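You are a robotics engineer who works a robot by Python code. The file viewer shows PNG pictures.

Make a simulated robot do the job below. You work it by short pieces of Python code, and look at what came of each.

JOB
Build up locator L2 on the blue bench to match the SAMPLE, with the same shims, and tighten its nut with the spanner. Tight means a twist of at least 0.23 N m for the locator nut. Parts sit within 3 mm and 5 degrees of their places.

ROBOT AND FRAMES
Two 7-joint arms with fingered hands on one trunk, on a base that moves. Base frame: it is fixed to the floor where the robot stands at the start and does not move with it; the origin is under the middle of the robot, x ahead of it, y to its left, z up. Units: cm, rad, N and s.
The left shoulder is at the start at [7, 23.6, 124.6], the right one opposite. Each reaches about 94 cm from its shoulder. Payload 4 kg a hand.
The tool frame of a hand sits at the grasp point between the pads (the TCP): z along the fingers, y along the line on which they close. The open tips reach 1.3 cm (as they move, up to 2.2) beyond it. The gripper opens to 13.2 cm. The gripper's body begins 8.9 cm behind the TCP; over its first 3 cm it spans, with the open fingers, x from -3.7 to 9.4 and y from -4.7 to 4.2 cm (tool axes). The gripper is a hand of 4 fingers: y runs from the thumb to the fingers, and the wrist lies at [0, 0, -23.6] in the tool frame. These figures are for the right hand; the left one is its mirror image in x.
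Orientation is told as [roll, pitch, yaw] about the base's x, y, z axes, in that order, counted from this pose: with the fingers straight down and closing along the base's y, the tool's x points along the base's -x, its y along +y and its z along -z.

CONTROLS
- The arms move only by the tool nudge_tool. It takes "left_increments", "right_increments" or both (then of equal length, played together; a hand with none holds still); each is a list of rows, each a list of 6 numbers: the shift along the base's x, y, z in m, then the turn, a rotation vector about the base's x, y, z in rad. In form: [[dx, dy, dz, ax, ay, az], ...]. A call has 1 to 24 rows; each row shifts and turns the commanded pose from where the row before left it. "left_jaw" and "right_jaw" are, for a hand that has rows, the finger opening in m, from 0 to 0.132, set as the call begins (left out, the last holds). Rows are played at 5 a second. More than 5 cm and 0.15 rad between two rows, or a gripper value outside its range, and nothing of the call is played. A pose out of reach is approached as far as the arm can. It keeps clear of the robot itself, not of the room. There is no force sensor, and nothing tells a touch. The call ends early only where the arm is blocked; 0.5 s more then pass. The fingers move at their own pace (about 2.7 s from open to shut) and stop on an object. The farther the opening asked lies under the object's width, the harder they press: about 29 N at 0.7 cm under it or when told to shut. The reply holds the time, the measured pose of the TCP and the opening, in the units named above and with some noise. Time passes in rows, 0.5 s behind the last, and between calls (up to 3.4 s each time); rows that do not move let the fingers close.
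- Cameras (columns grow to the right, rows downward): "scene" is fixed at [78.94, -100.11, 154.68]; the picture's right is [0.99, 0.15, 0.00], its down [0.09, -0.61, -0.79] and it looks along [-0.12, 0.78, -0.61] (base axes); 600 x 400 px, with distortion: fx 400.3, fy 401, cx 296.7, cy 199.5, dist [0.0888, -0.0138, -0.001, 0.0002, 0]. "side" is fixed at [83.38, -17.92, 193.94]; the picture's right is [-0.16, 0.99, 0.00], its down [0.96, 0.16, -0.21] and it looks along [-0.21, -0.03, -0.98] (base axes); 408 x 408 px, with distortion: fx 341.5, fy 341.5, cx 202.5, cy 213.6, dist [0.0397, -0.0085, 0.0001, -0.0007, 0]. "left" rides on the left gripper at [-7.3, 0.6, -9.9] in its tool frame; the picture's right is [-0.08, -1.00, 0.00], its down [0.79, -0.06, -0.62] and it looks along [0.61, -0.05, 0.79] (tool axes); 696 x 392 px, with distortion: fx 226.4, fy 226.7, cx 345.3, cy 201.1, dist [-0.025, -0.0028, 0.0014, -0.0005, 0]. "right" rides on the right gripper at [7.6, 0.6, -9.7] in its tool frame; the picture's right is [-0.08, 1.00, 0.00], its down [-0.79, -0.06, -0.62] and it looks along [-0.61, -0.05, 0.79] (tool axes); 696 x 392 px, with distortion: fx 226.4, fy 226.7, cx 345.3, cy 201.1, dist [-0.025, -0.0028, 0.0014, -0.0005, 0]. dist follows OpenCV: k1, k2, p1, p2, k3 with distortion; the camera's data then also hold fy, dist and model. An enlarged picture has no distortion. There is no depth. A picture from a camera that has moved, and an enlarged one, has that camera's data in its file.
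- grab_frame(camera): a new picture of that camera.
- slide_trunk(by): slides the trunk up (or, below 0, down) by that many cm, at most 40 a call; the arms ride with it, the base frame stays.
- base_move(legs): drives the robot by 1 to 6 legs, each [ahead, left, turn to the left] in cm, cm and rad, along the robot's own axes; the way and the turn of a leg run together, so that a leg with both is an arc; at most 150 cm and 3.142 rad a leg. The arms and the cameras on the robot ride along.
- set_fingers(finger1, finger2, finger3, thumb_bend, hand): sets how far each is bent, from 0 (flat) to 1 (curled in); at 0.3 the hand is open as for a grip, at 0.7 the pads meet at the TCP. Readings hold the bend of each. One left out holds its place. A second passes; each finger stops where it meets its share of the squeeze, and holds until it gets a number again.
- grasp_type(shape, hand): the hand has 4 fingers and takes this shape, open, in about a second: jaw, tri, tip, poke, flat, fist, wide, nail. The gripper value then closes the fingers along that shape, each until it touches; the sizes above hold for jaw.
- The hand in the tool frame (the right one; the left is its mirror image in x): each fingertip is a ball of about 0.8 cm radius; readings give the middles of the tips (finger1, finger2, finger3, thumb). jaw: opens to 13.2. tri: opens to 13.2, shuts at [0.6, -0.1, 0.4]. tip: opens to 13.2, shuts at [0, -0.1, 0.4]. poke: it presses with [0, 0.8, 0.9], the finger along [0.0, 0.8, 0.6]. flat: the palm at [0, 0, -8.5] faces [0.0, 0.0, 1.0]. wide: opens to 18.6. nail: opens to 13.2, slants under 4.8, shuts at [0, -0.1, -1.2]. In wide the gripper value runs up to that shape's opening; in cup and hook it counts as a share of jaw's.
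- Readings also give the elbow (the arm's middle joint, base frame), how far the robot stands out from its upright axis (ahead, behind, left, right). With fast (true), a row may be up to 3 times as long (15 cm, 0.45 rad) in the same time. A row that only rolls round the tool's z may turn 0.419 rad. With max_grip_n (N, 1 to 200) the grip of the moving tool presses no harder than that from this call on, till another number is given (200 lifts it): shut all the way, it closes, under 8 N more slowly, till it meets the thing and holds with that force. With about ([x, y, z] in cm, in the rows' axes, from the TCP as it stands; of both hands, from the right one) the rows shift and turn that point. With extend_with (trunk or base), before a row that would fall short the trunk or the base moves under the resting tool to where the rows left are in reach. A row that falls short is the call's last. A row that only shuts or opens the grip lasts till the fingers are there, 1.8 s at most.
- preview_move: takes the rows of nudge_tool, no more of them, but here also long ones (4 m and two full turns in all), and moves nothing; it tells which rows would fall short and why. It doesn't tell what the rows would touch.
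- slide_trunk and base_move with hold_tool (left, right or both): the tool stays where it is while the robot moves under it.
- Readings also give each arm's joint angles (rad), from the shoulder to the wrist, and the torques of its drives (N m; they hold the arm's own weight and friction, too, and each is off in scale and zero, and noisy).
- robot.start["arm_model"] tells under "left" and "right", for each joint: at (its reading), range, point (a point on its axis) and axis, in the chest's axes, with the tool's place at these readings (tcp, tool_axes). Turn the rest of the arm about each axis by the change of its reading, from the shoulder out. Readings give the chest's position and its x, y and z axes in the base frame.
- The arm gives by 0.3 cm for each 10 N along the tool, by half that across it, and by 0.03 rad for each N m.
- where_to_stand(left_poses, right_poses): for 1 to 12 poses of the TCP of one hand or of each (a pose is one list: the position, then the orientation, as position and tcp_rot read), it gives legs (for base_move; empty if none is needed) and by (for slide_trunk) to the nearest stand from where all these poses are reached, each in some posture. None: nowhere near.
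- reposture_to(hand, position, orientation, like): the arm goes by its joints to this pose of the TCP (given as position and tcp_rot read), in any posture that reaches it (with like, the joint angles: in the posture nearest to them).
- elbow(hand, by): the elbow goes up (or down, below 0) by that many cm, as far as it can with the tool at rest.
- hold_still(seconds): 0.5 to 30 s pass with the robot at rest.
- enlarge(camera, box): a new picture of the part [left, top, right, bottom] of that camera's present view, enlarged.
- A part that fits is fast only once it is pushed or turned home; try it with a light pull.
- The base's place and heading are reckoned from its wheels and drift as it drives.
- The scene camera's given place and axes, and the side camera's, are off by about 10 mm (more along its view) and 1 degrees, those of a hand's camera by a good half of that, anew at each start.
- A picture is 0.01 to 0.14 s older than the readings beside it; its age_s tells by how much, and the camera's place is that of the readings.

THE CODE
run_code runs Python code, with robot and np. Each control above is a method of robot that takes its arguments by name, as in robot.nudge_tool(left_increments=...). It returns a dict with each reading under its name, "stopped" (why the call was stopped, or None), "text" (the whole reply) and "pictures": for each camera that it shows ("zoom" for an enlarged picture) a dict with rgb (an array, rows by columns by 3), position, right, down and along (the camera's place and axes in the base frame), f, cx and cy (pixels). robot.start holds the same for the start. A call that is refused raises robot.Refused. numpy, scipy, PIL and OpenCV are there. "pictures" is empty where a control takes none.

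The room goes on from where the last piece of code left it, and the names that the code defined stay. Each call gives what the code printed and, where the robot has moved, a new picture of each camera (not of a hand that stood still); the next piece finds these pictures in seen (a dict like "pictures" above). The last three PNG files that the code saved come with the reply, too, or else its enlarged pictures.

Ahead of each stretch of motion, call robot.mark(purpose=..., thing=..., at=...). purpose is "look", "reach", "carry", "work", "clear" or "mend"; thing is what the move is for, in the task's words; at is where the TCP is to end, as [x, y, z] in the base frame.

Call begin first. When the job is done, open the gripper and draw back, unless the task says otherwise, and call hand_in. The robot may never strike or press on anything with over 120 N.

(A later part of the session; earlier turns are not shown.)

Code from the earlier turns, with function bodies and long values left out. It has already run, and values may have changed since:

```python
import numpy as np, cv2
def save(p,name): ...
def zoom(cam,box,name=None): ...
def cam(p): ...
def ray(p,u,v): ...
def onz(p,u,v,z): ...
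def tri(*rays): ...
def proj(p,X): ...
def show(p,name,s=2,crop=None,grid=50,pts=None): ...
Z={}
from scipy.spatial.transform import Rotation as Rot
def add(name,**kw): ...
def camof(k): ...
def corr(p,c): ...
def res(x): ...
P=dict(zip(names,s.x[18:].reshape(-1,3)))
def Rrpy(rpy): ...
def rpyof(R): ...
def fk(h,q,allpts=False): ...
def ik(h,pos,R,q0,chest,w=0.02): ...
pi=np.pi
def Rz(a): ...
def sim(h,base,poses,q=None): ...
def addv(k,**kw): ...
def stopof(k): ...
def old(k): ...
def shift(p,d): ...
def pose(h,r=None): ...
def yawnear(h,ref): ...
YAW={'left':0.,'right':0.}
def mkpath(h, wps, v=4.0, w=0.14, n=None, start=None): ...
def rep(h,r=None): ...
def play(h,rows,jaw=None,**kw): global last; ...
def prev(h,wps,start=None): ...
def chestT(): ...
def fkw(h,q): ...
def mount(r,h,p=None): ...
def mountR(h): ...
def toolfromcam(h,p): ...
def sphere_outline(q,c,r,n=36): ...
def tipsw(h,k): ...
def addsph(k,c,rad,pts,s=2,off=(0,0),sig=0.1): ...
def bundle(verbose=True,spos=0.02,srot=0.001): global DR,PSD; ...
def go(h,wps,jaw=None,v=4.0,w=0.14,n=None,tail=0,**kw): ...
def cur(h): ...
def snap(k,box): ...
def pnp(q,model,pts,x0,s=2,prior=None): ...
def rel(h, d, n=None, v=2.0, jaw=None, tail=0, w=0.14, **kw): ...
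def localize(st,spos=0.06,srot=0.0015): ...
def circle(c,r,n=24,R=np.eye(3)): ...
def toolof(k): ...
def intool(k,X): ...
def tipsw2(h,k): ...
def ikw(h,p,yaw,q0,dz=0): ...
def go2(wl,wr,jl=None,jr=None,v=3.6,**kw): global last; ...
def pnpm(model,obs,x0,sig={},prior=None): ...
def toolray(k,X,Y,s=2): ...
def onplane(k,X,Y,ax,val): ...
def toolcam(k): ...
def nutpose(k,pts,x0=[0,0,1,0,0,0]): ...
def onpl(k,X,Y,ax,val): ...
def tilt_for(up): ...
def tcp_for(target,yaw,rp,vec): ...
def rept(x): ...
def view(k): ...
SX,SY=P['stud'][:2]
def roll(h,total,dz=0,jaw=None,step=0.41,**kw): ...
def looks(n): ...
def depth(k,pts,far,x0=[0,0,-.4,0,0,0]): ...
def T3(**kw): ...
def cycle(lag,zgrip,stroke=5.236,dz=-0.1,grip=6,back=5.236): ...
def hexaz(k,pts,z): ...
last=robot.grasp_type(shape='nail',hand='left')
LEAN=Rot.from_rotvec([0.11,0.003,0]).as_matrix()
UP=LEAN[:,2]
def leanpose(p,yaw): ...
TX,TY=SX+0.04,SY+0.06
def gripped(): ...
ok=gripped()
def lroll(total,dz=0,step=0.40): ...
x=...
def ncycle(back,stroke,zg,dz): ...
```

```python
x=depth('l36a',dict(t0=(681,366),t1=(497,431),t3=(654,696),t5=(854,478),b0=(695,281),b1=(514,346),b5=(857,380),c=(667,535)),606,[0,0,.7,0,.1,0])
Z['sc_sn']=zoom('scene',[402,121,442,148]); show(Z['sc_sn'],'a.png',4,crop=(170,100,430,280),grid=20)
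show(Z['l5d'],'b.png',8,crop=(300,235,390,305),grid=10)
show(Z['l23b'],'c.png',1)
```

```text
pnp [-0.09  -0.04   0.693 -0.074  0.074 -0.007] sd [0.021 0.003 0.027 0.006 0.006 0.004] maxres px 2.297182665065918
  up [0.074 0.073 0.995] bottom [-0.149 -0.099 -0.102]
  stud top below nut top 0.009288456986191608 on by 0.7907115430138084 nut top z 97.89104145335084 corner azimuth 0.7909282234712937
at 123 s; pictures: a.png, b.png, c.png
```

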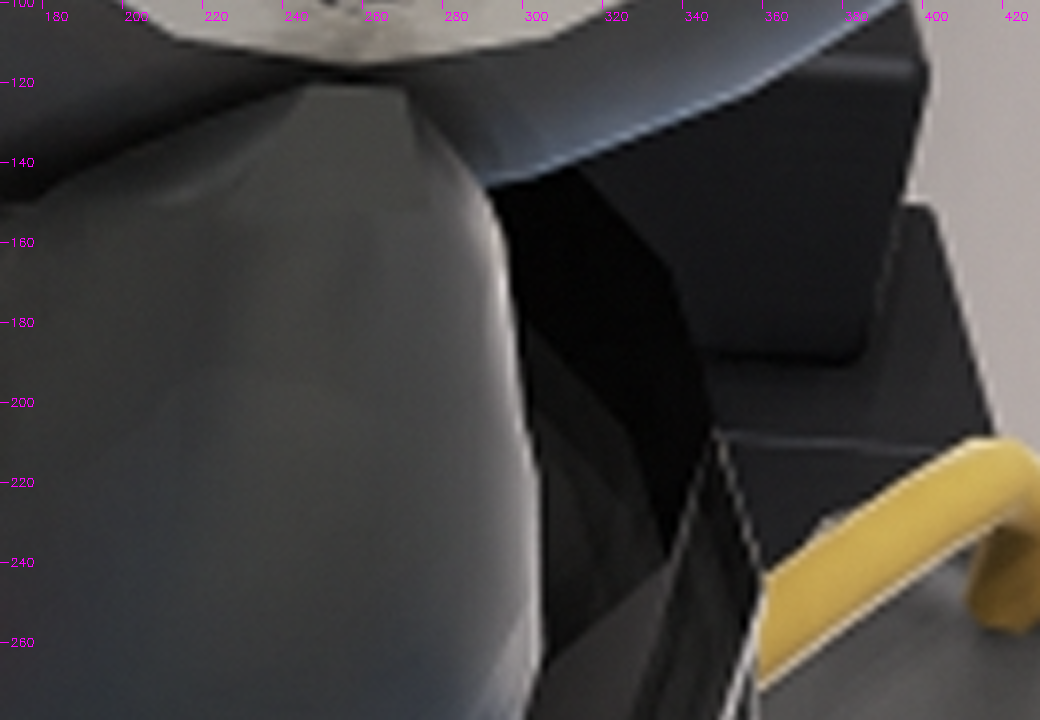

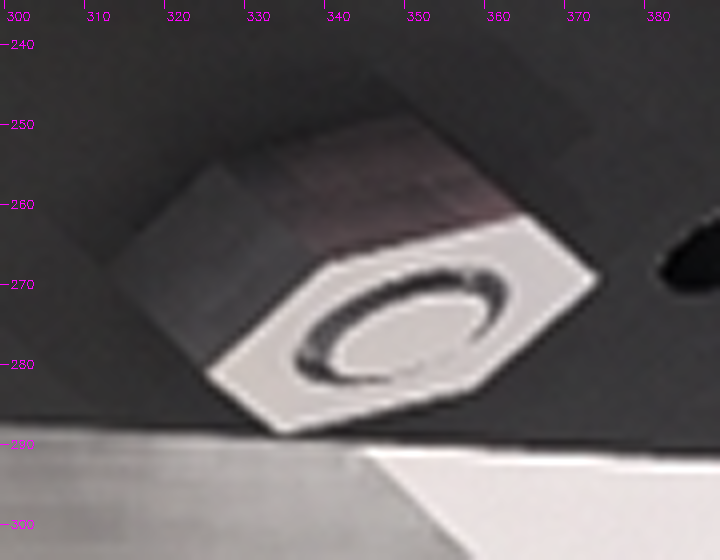

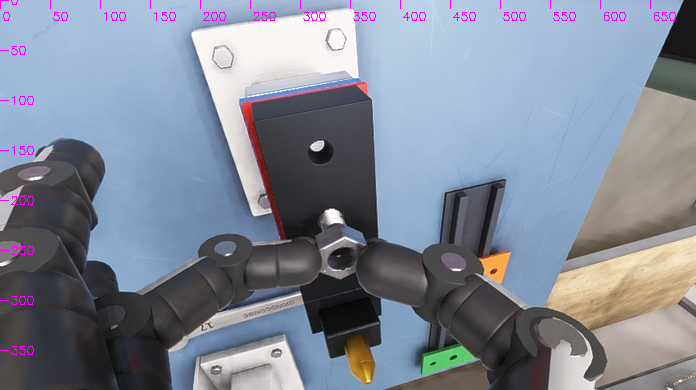

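```python
def ncycle(back,stroke,zg,dz,grip=7):
    c=cur('left'); down=(zg-c[2]-0.9)/100
    play('left',[[0,0,0.001,0,0,0],[0,0,0.008,0,0,0]]+lroll(back-.2)+[[0,0,down*.7,*[float(a) for a in UP*.14]],[0,0,down*.3,*[float(a) for a in UP*.06]]],jaw=2.7)
    YAW['left']+=back; print('back',cur('left'),last['stopped'])
    if last['stopped']: return False
    play('left',[[0.]*6],jaw=0.6,max_grip_n=grip)
    if not gripped(): return False
    play('left',lroll(-stroke,dz=dz)); YAW['left']-=stroke; rep('left'); print(cur('left')); return True
ncycle(pi+x[5],2.3,97.26,-0.03,grip=5)
looks(37)
```

```text
back [ 91.397 -23.194  97.065   3.931  -0.084   0.079] None
tips [[-2.31, 9.39, -0.52], [0.0, 1.39, -1.15], [2.34, 9.47, -0.61], [0.03, -1.65, -1.45]] ok True
t 129.4 stop None left [91.37, -23.13, 97.2] [-0.002, -0.109, 1.635] w 1.31 
 q [1.881, -0.105, -2.264, 1.344, -1.035, 0.447, -0.058] tq [17.71, 3.11, 5.14, -3.07, -0.1, -0.04, -0.16] 
 tips [[-2.4, 8.15, 0.16], [0.05, 1.27, -1.23], [2.3, 8.19, 0.18], [0.0, -1.63, -1.27]] bend [0.22, 0.72, 0.23, 0.55] chest [35.88, -22.51, 133.32]
[ 91.312 -23.102  97.183   1.635  -0.001  -0.109]
at 129 s; pictures: scene, left, side, a.png, b.png, c.png
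```

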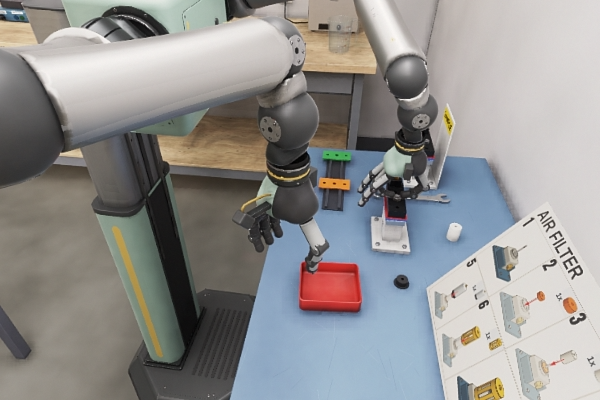

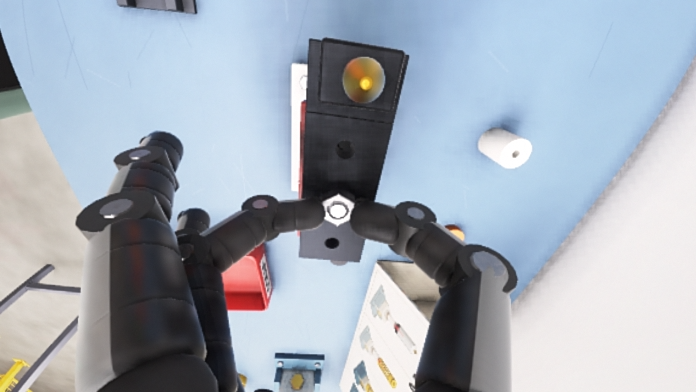

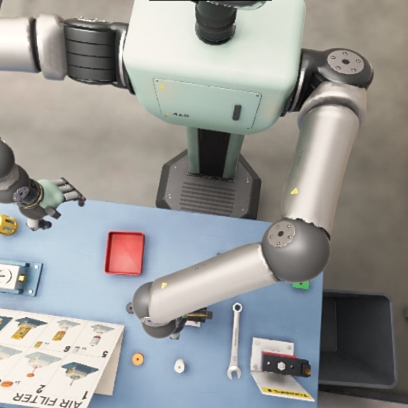

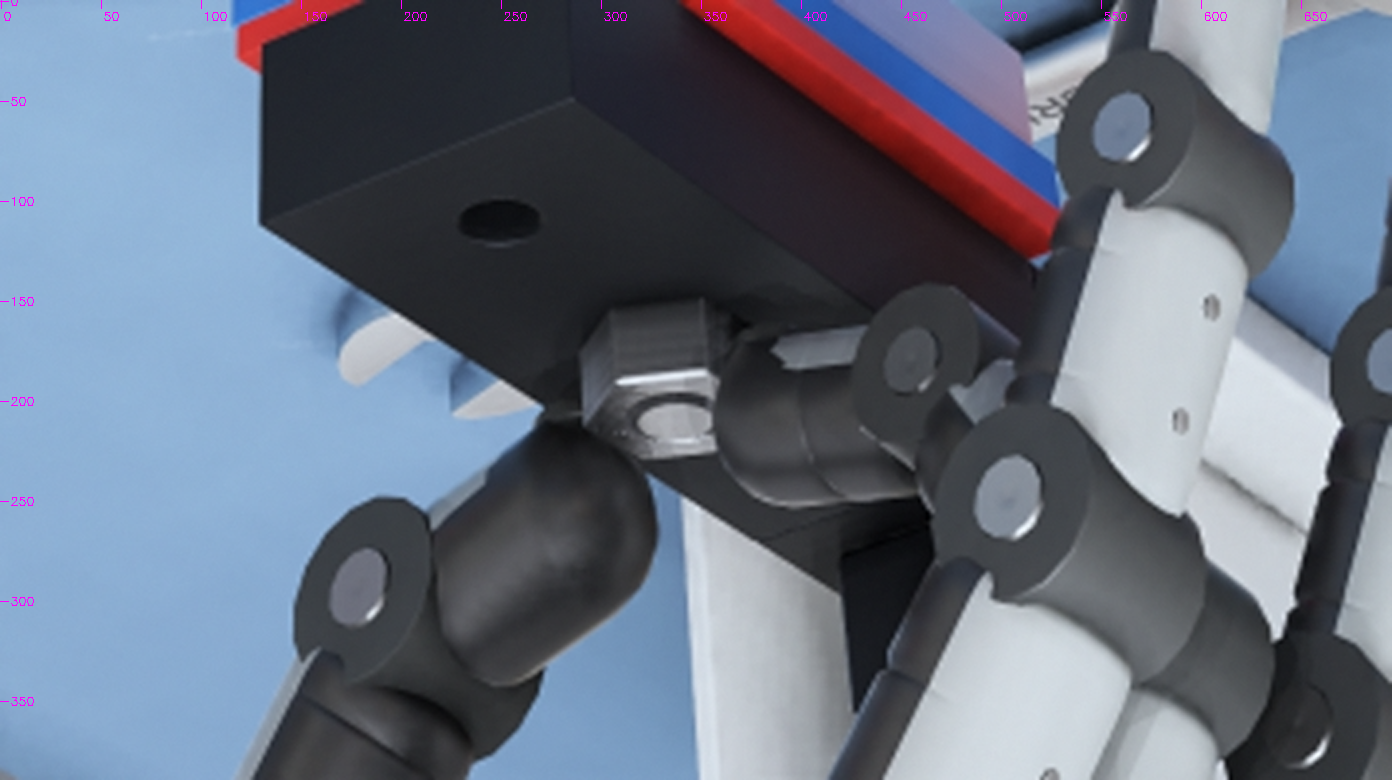

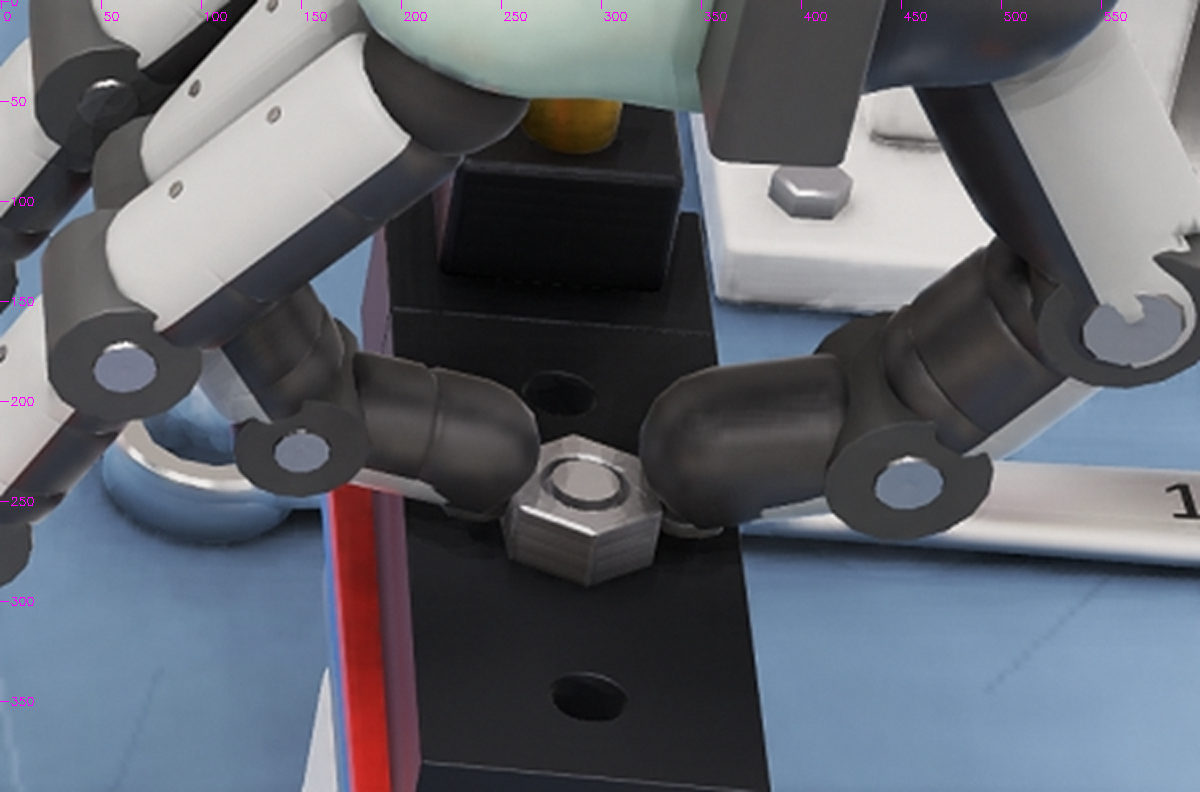

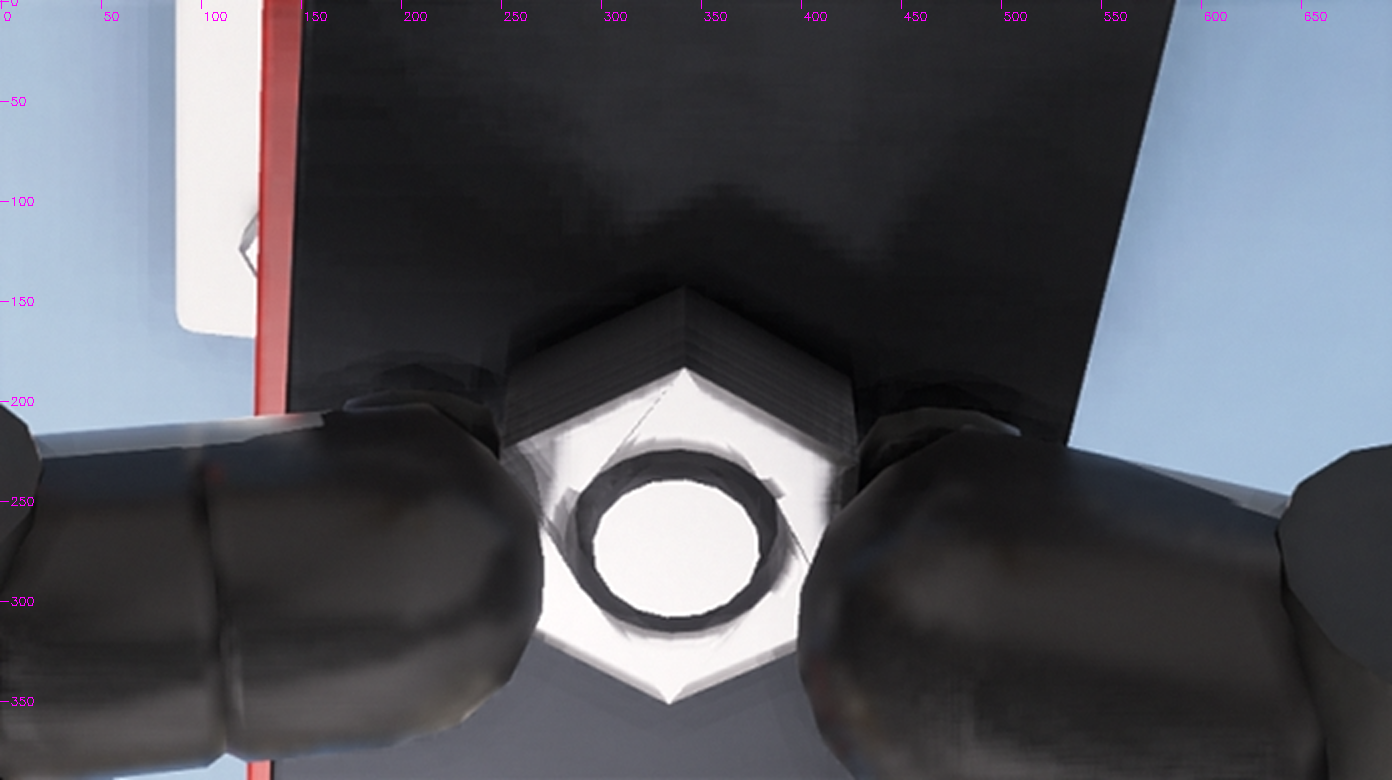

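```python
x=depth('l37a',dict(t0=(685,368),t1=(501,447),t3=(669,705),t5=(860,465),b0=(686,287),b1=(510,366),b5=(852,379),c=(678,542)),617,[0,0,.7,0,.1,0])
play('left',lroll(-0.45)); YAW['left']-=0.45; rep('left'); print(cur('left'))
looks(38)
```

```text
pnp [-0.136 -0.092  0.675 -0.002  0.12   0.028] sd [0.021 0.003 0.027 0.006 0.006 0.004] maxres px 1.3059213240984207
  up [0.12  0.006 0.993] bottom [-0.231 -0.096 -0.119]
  stud top below nut top -0.025462577590957942 on by 0.825462577590958 nut top z 97.85834286934193 corner azimuth 1.6629069041644504
t 130.4 stop None left [91.4, -23.2, 97.19] [0.045, -0.1, 1.181] w 1.31 
 q [1.857, -0.094, -2.234, 1.332, -1.068, 0.419, -0.531] tq [18.57, 3.22, 4.64, -3.46, 0.22, -0.25, -0.18] 
 tips [[-2.4, 8.15, 0.16], [-0.03, 1.32, -1.09], [2.3, 8.19, 0.18], [0.0, -1.63, -1.27]] bend [0.22, 0.72, 0.23, 0.55] chest [35.93, -22.55, 133.65]
[ 91.353 -23.219  97.152   1.18    0.046  -0.1  ]
at 130 s; pictures: scene, left, side, a.png, b.png, c.png
```

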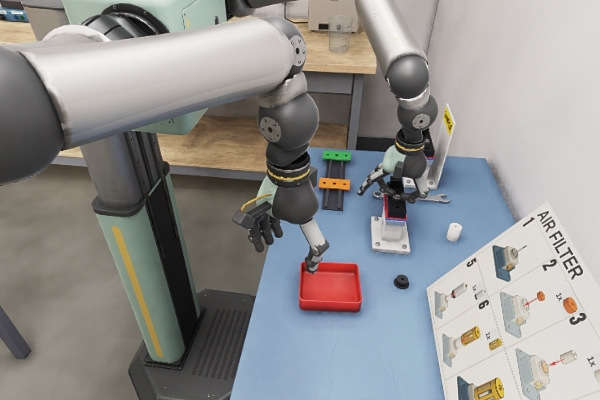

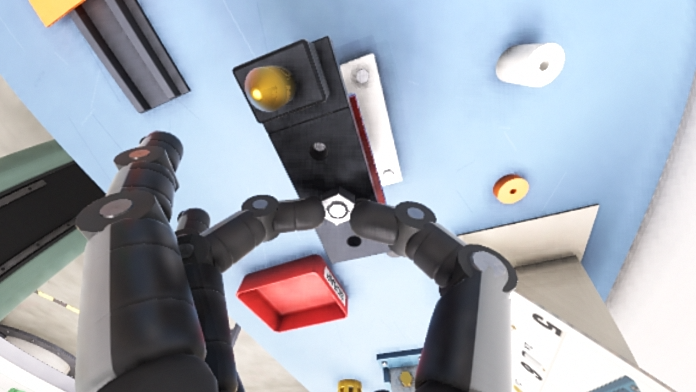

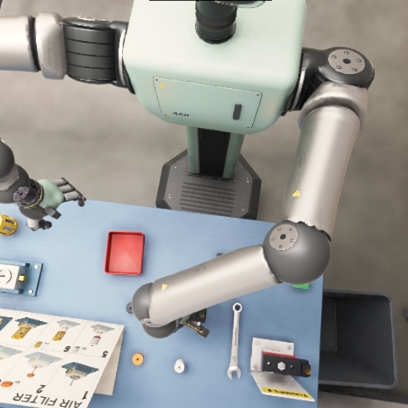

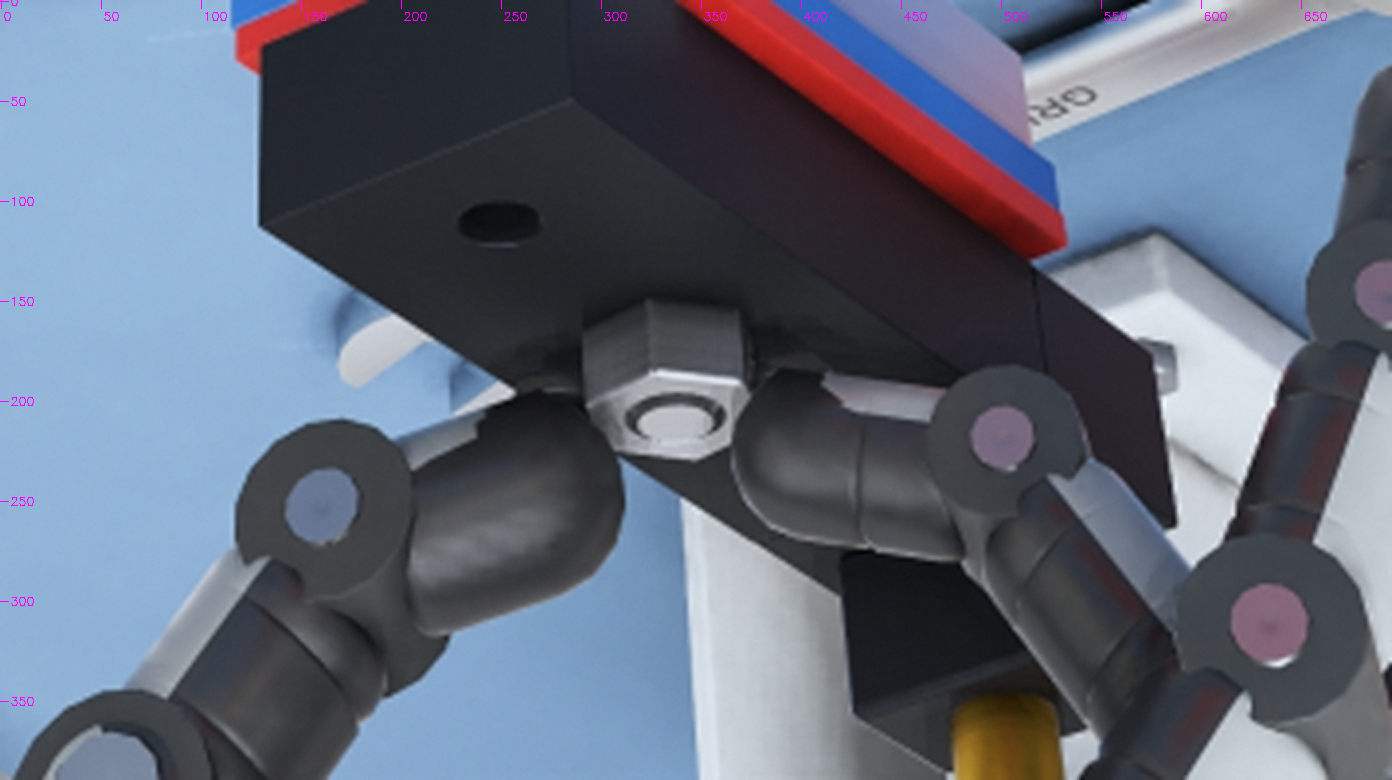

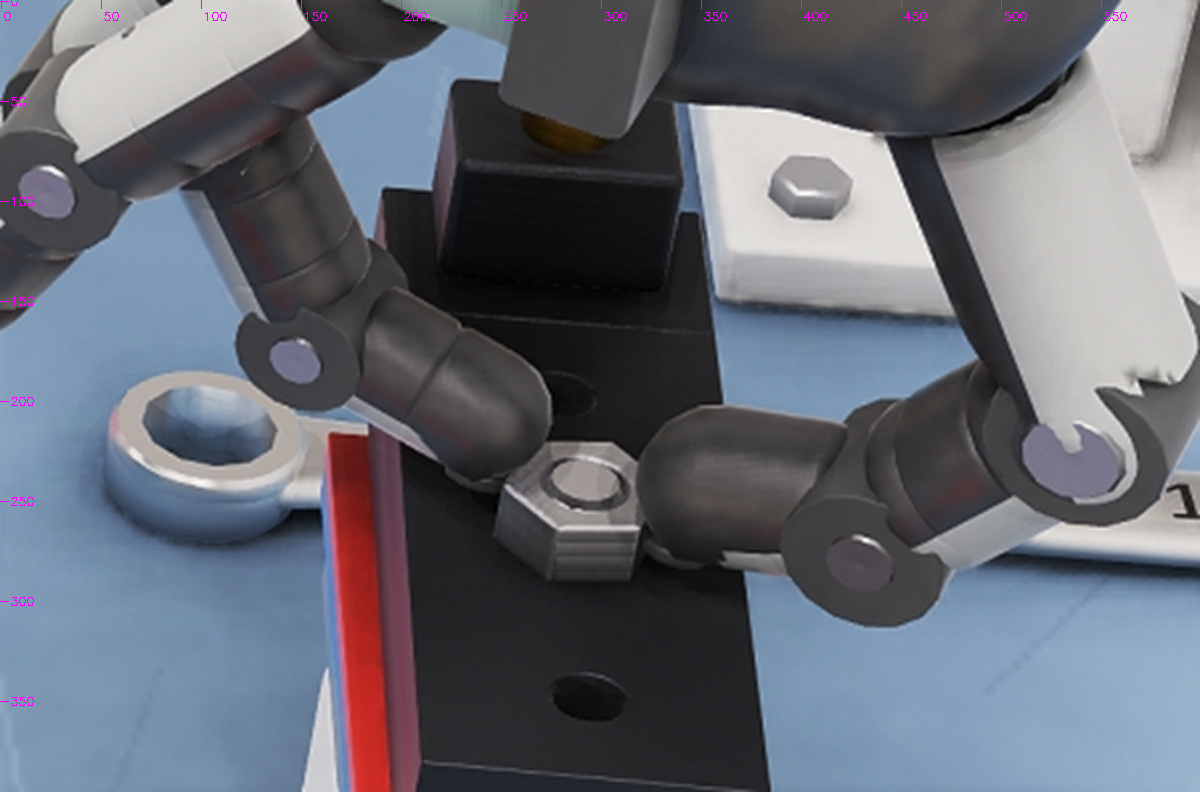

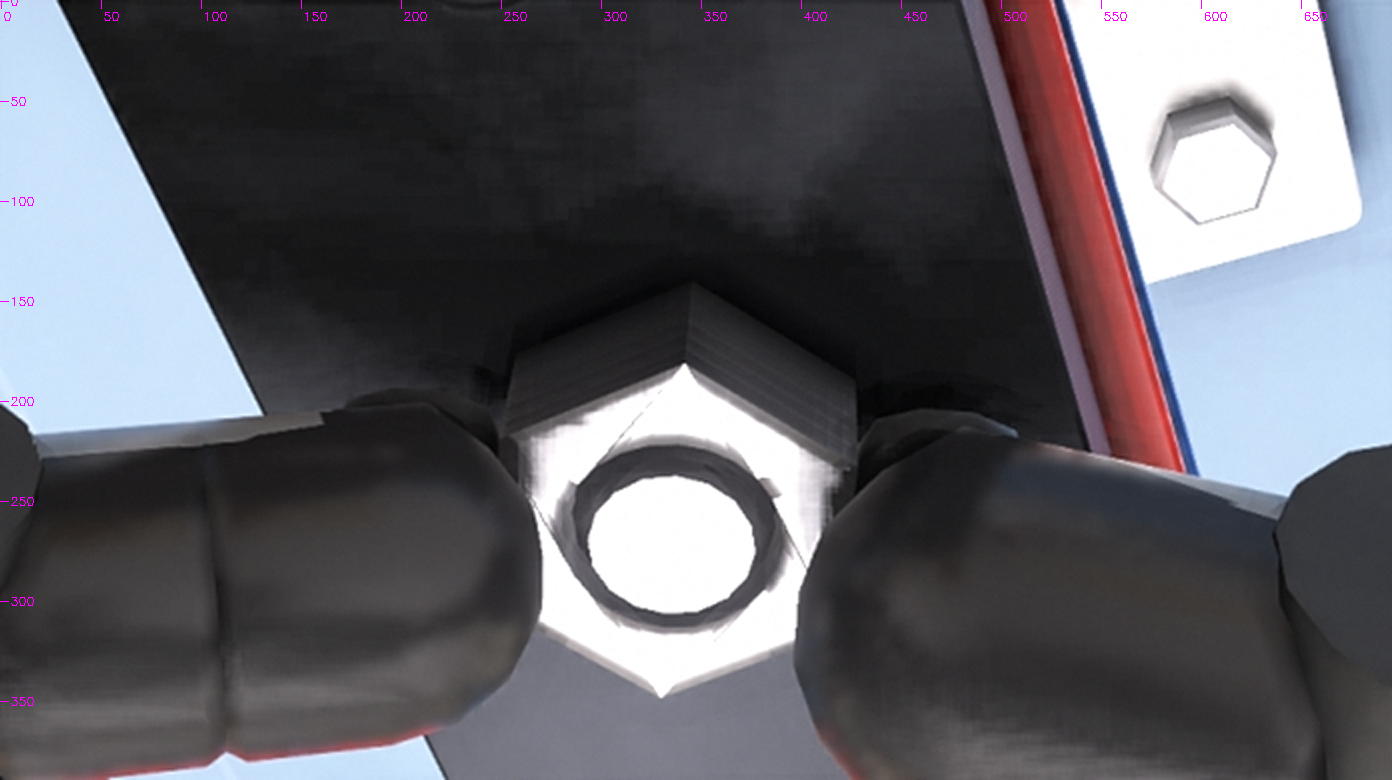

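```python
print(cur('left'),cur('right'),YAW)
print({k:np.round(v,2) for k,v in P.items()})
```

```text
[ 91.353 -23.219  97.152   1.18    0.046  -0.1  ] [ 71.027 -56.003 108.983   1.005   0.008  -0.008] {'left': np.float64(1.1867358560201102), 'right': np.float64(1.0)}
{'Sb00': array([97.48,  0.09, 86.59]), 'Sb01': array([97.23,  9.47, 86.59]), 'Sb10': array([103.87,   0.26,  86.58]), 'Sh0': array([100.65,   1.89,  97.  ]), 'Sh2': array([100.48,   7.88,  97.  ]), 'Snut': array([100.57,   4.89,  97.84]), 'Spin': array([100.39,  11.09, 101.  ]), 'b00': array([ 88.25, -28.09,  86.58]), 'b01': array([ 88.01, -18.72,  86.59]), 'b10': array([ 94.68, -27.92,  86.58]), 'blk0': array([ 69.62, -58.13,  87.01]), 'blk1': array([ 72.59, -58.56,  87.01]), 'blk2': array([ 75.56, -58.99,  87.01]), 'blkb00': array([ 67.89, -59.87,  85.06]), 'blkb01': array([ 68.44, -55.97,  85.06]), 'blkc00': array([ 67.89, -59.87,  87.01]), 'blkc01': array([ 68.44, -55.96,  87.01]), 'blue0': array([ 73.06, -12.51,  86.96]), 'blue1': array([ 76.06, -12.43,  86.96]), 'blue2': array([ 79.05, -12.36,  86.96]), 'bluec00': array([ 71.66, -14.92,  86.96]), 'bluec01': array([ 71.53, -10.18,  86.96]), 'bluec10': array([ 80.61, -14.68,  86.96]), 'bluec11': array([80.47, -9.95, 86.96]), 'dA': array([ 91.42, -26.31,  96.15]), 'dB': array([ 91.25, -20.32,  96.16]), 'grn0': array([72.44, 10.85, 86.85]), 'grn1': array([75.44, 10.94, 86.85]), 'grn2': array([78.44, 11.02, 86.85]), 'jaw0': array([108.58,  -5.8 ,  85.61]), 'jaw1': array([107.96,  -3.91,  85.54]), 'nut': array([66.83, -0.58, 85.76]), 'p00': array([ 89.31, -27.81,  93.94]), 'p01': array([ 89.07, -18.93,  93.93]), 'p10': array([ 93.6 , -27.7 ,  93.94]), 'p11': array([ 93.37, -18.78,  93.93]), 'pin': array([ 78.71, -59.45,  91.  ]), 'red0': array([72.65,  3.07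, 86.75]), 'red1': array([75.64,  3.16, 86.75]), 'red2': array([78.64,  3.23, 86.75]), 'redc00': array([71.24,  0.67, 86.75]), 'redc01': array([71.12,  5.42, 86.75]), 'redc10': array([80.2 ,  0.9 , 86.75]), 'redc11': array([80.07,  5.64, 86.75]), 'ring': array([88.55, -6.89, 86.07]), 'stud': array([ 91.35, -23.31,  97.82]), 'yel0': array([72.85, -4.72, 86.66]), 'yel1': array([75.85, -4.65, 86.65]), 'yel2': array([78.85, -4.58, 86.66]), 'blkf0': array([ 79.4 , -61.51,  87.01]), 'blkf1': array([ 79.95, -57.62,  87.01]), 'blks0': array([ 76.8 , -61.11,  87.01]), 'blks1': array([ 77.33, -57.25,  87.01])}
at 130 s; pictures: none, as the robot has not moved
```

```python
g={}
for c in ['scene','side','left','right']:
    g[c]=robot.grab_frame(camera=c)['pictures'][c]
show(g['scene'],'a.png',2); show(g['side'],'b.png',2); show(g['left'],'c.png',2)
```

```text
at 130 s; pictures: a.png, b.png, c.png
```

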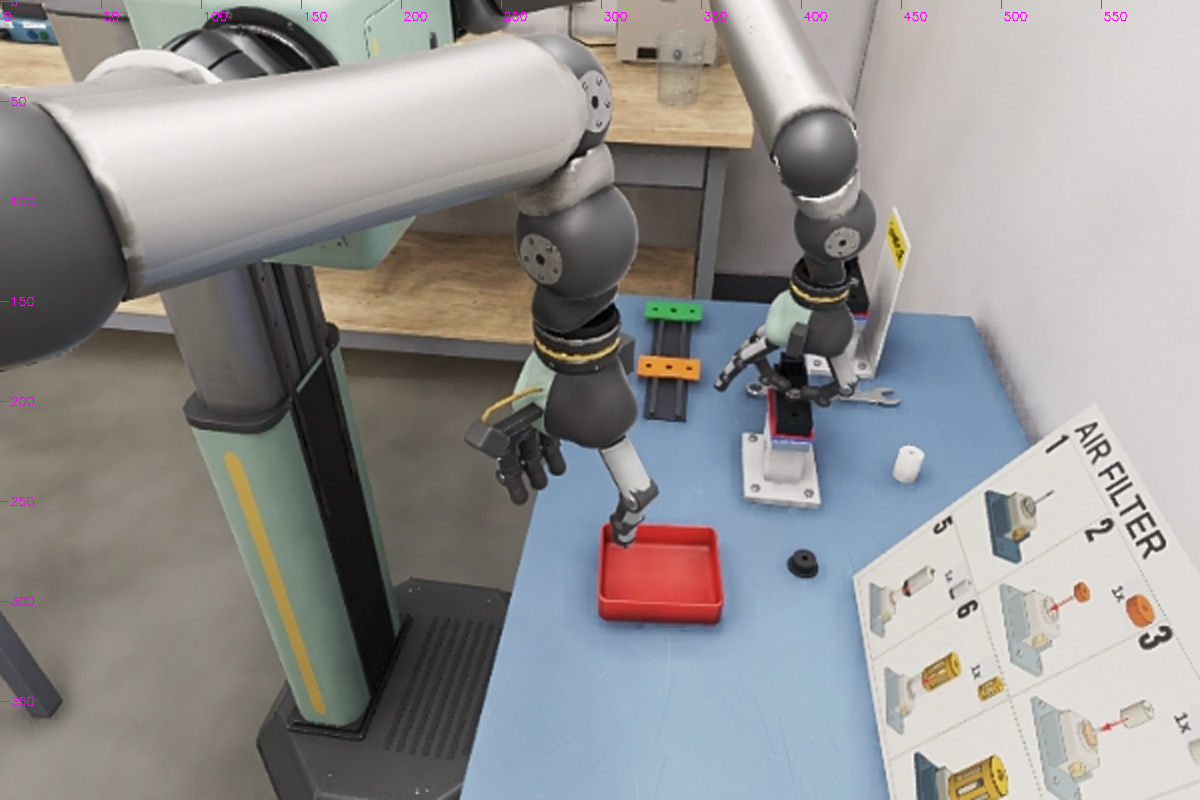

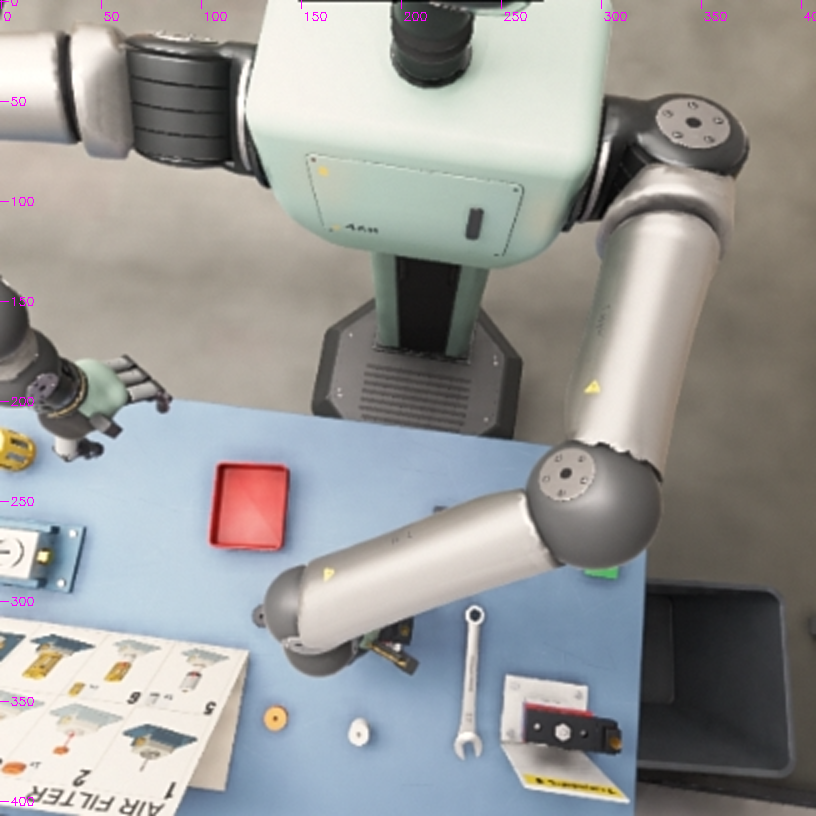

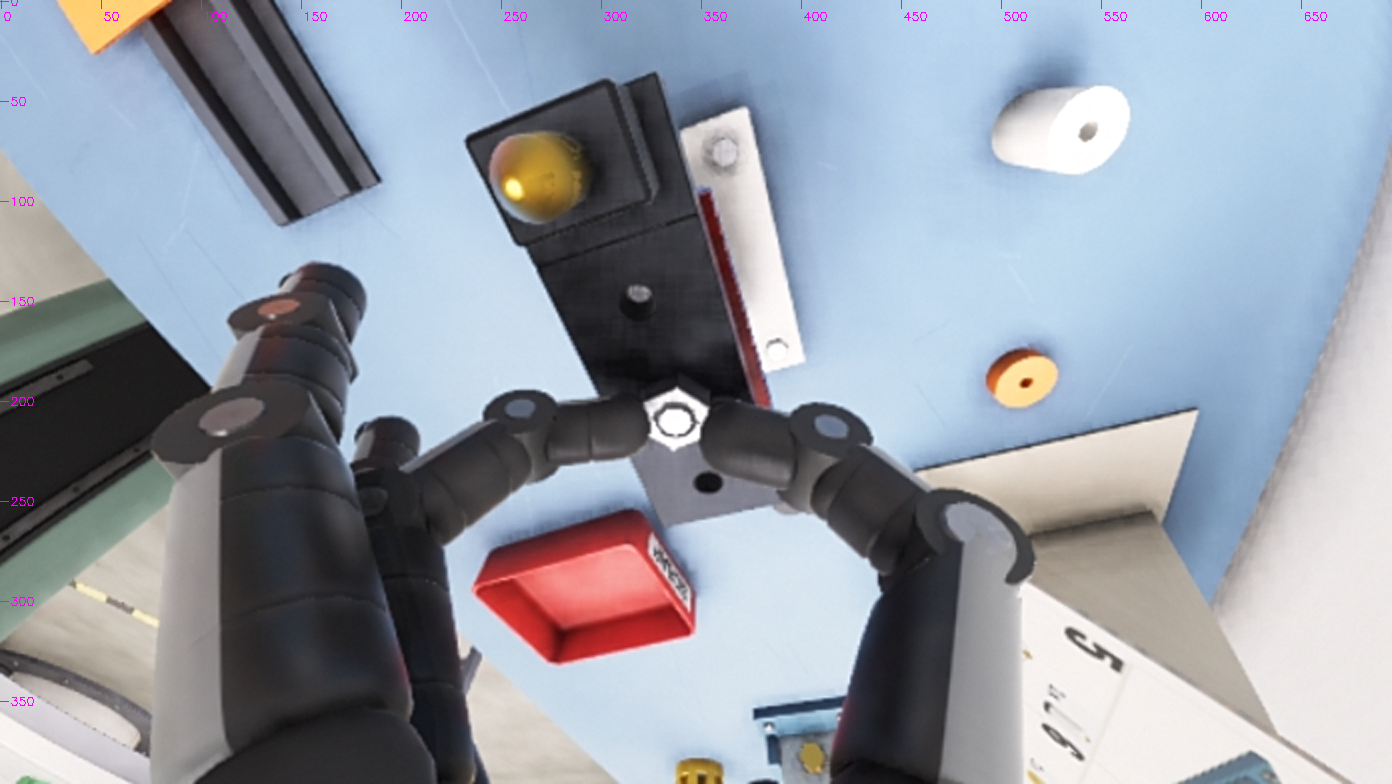

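```python
Z['si39a']=zoom('side',[195,297,281,383])
Z['si39b']=zoom('side',[218,353,250,385])
Z['si39c']=zoom('side',[221,293,253,325])
print(Z['si39a']['rgb'].shape)
show(Z['si39a'],'a.png',2); show(Z['si39b'],'b.png',2); show(Z['si39c'],'c.png',2)
print([k for k in Z])
```

```text
(408, 408, 3)
['sc_L2', 'si_L2', 'sc_sh', 'si_sh1', 'si_sh2', 'sc_bl', 'si_bl', 'sc_sa', 'si_sa', 'sc_sp', 'si_sp', 'r0', 'hR', 'hS', 'l1a', 'l1b', 'r1a', 'l2a', 'l2b', 'r2a', 'r2b', 'l2c', 'sc_h2', 'l2f', 'l2t', 'l3a', 'sc_h3', 'l4a', 'l5a', 'l5b', 'l5c', 'l5d', 'l6b', 'l6c', 'sc6', 'l7b', 'sc7', 'l8a', 'sc8', 'l8b', 'l9c', 'l10b', 'l10c', 'l11b', 'sc11', 'r12f', 'r12t', 'r12a', 'si_nut', 'r13a', 'sc13', 'l13a', 'l13b', 'r14a', 'r15a', 'r15b', 'sc15', 'r16a', 'r16b', 'sc16', 'r17a', 'sc17', 'sc18', 'sc18h', 'r18a', 'l19a', 'l20a', 'l21a', 'l22a', 'l22b', 'l23a', 'l23b', 'sc23', 'r23a', 'r24a', 'sc24', 'l24a', 'l24b', 'r25a', 'sc25', 'l25a', 'r26a', 'sc26', 'l26a', 'r27a', 'sc27', 'l27a', 'r28a', 'sc28', 'l28a', 'r29a', 'sc29', 'l29a', 'r30a', 'sc30', 'l30a', 'r31a', 'sc31', 'l31a', 'r32a', 'sc32', 'l32a', 'r33a', 'sc33', 'l33a', 'l33b', 'r34a', 'sc34', 'l34a', 'r35a', 'sc35', 'l35a', 'r36a', 'sc36', 'l36a', 'sc_sn', 'r37a', 'sc37', 'l37a', 'r38a', 'sc38', 'l38a', 'si39a', 'si39b', 'si39c']
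at 130 s; pictures: a.png, b.png, c.png
```

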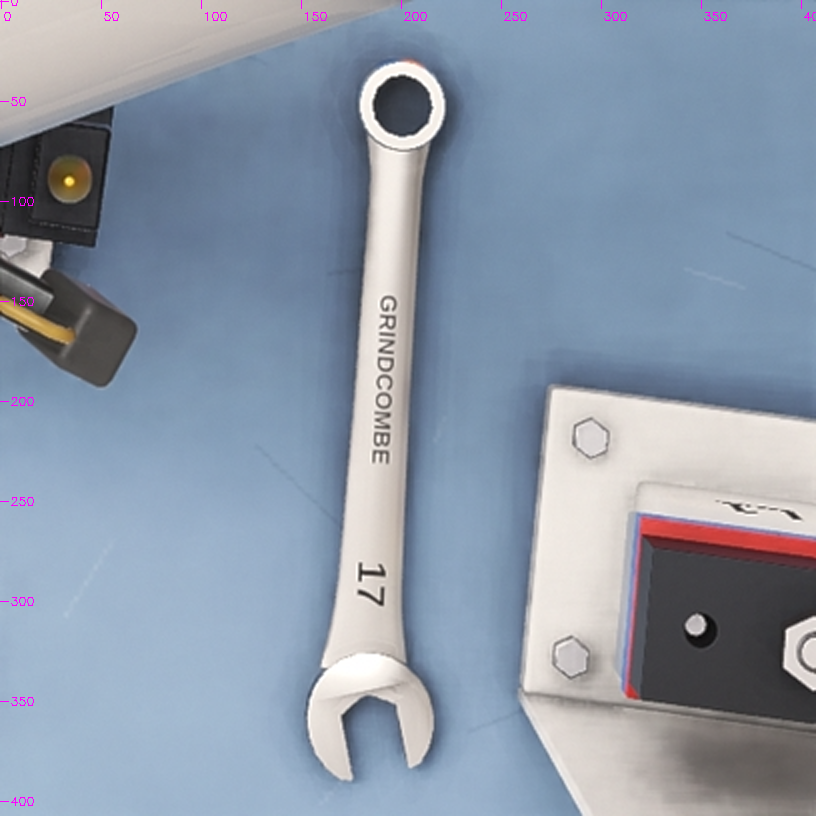

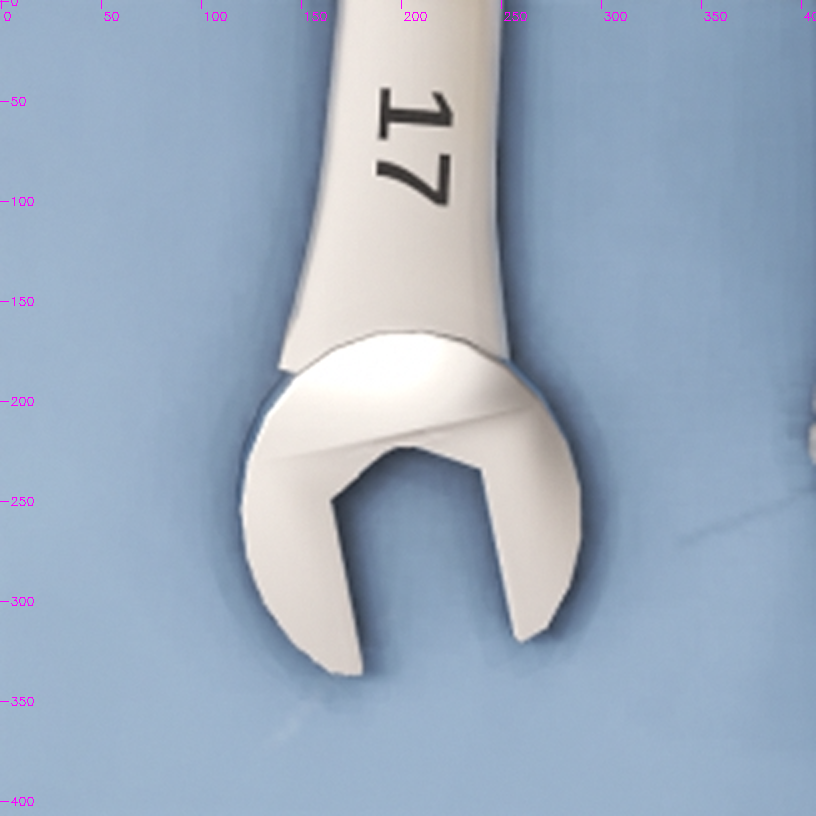

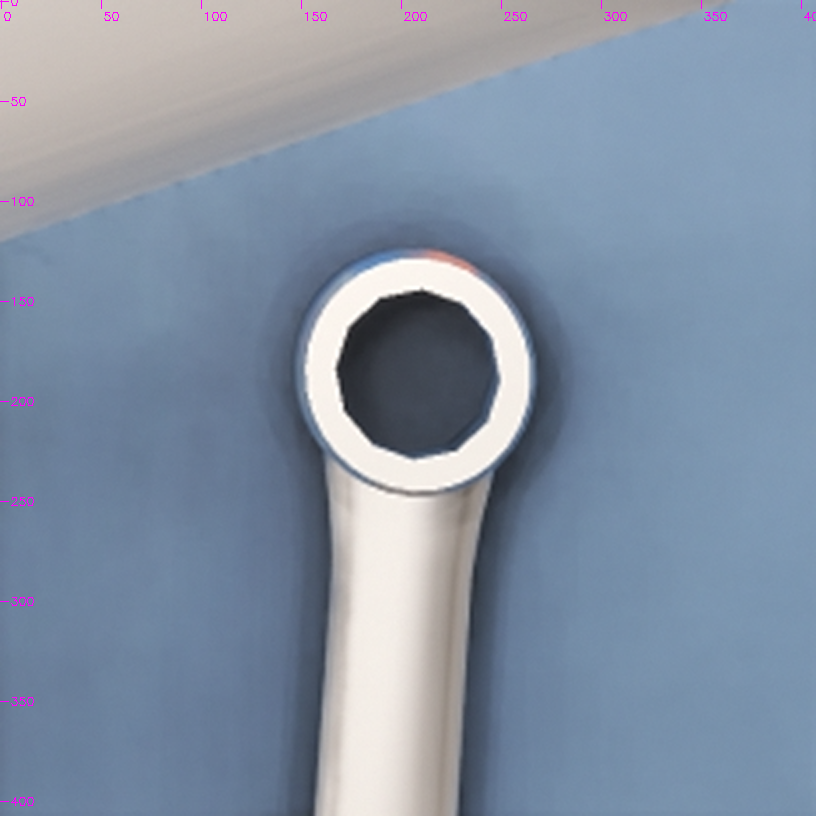

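```python
def W2(k,X,Y,z): return onz(view(k),(X+.5)/2-.5,(Y+.5)/2-.5,z)
print('ring',W2('si39c',418,374,86.07), 'in r', np.linalg.norm(W2('si39c',422,290,86.07)-W2('si39c',414,459,86.07))/2, np.linalg.norm(W2('si39c',336,369,86.07)-W2('si39c',500,379,86.07))/2,'out r',np.linalg.norm(W2('si39c',298,369,86.07)-W2('si39c',536,379,86.07))/2)
jp={'tipL':(363,673),'inL':(331,500),'thr':(404,446),'inR':(482,470),'tipR':(518,642),'oL':(241,508),'oR':(582,520),'back':(408,331),'nL':(279,367),'nR':(510,358)}
JW={n:W2('si39b',*v,85.6) for n,v in jp.items()}
for n in JW: print(n,JW[n])
dL=JW['tipL']-JW['inL']; dR=JW['tipR']-JW['inR']; print('jaw dir',np.arctan2(dL[1],dL[0]),np.arctan2(dR[1],dR[0]),np.linalg.norm(dL),np.linalg.norm(dR),'gap',np.linalg.norm(JW['inL']-JW['inR']),np.linalg.norm(JW['tipL']-JW['tipR']))
for Y,(a,b) in {200:(370,422),300:(361,416),400:(353,411),500:(343,405),580:(337,402)}.items():
    A=W2('si39a',a,Y,85.5);B=W2('si39a',b,Y,85.5); print(Y,(A+B)/2,np.linalg.norm(A-B))
print('Sb00',W2('si39a',551,385,86.59),P['Sb00'],'Sb10',W2('si39a',523,690,86.59),P['Sb10'])
show(Z['sc_sp'],'a.png',2)
Z['sc39s']=zoom('scene',[400,175,460,215]); show(Z['sc39s'],'b.png',2)
Z['r39s']=robot.grab_frame(camera='right')['pictures']['right']; show(Z['r39s'],'c.png',2)
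```

```text
ring [88.566 -6.907 86.07 ] in r 0.9687451679070266 0.9710101434657312 out r 1.4084063996899405
tipL [108.571  -5.73   85.6  ]
inL [106.812  -6.339  85.6  ]
thr [106.115  -5.594  85.6  ]
inR [106.232  -4.68   85.6  ]
tipR [107.976  -4.033  85.6  ]
oL [107.054  -7.342  85.6  ]
oR [106.583  -3.483  85.6  ]
back [104.891  -5.715  85.6  ]
nL [105.5    -7.121  85.6  ]
nR [104.998  -4.523  85.6  ]
jaw dir 0.3336778702433815 0.3553078857660198 1.8611606782011394 1.8605555302595012 gap 1.757814066112397 1.7980580506961568
200 [91.475 -6.679 85.5  ] 1.6479769914271933
300 [94.512 -6.509 85.5  ] 1.732583063280289
400 [97.508 -6.311 85.5  ] 1.8161775840848478
500 [100.475  -6.16   85.5  ] 1.9299092371188682
580 [102.814  -5.983  85.5  ] 2.0137284707051633
Sb00 [96.124 -1.31  86.59 ] [97.481  0.094 86.586] Sb10 [105.02   -1.061  86.59 ] [103.867   0.261  86.584]
at 130 s; pictures: a.png, b.png, c.png
```

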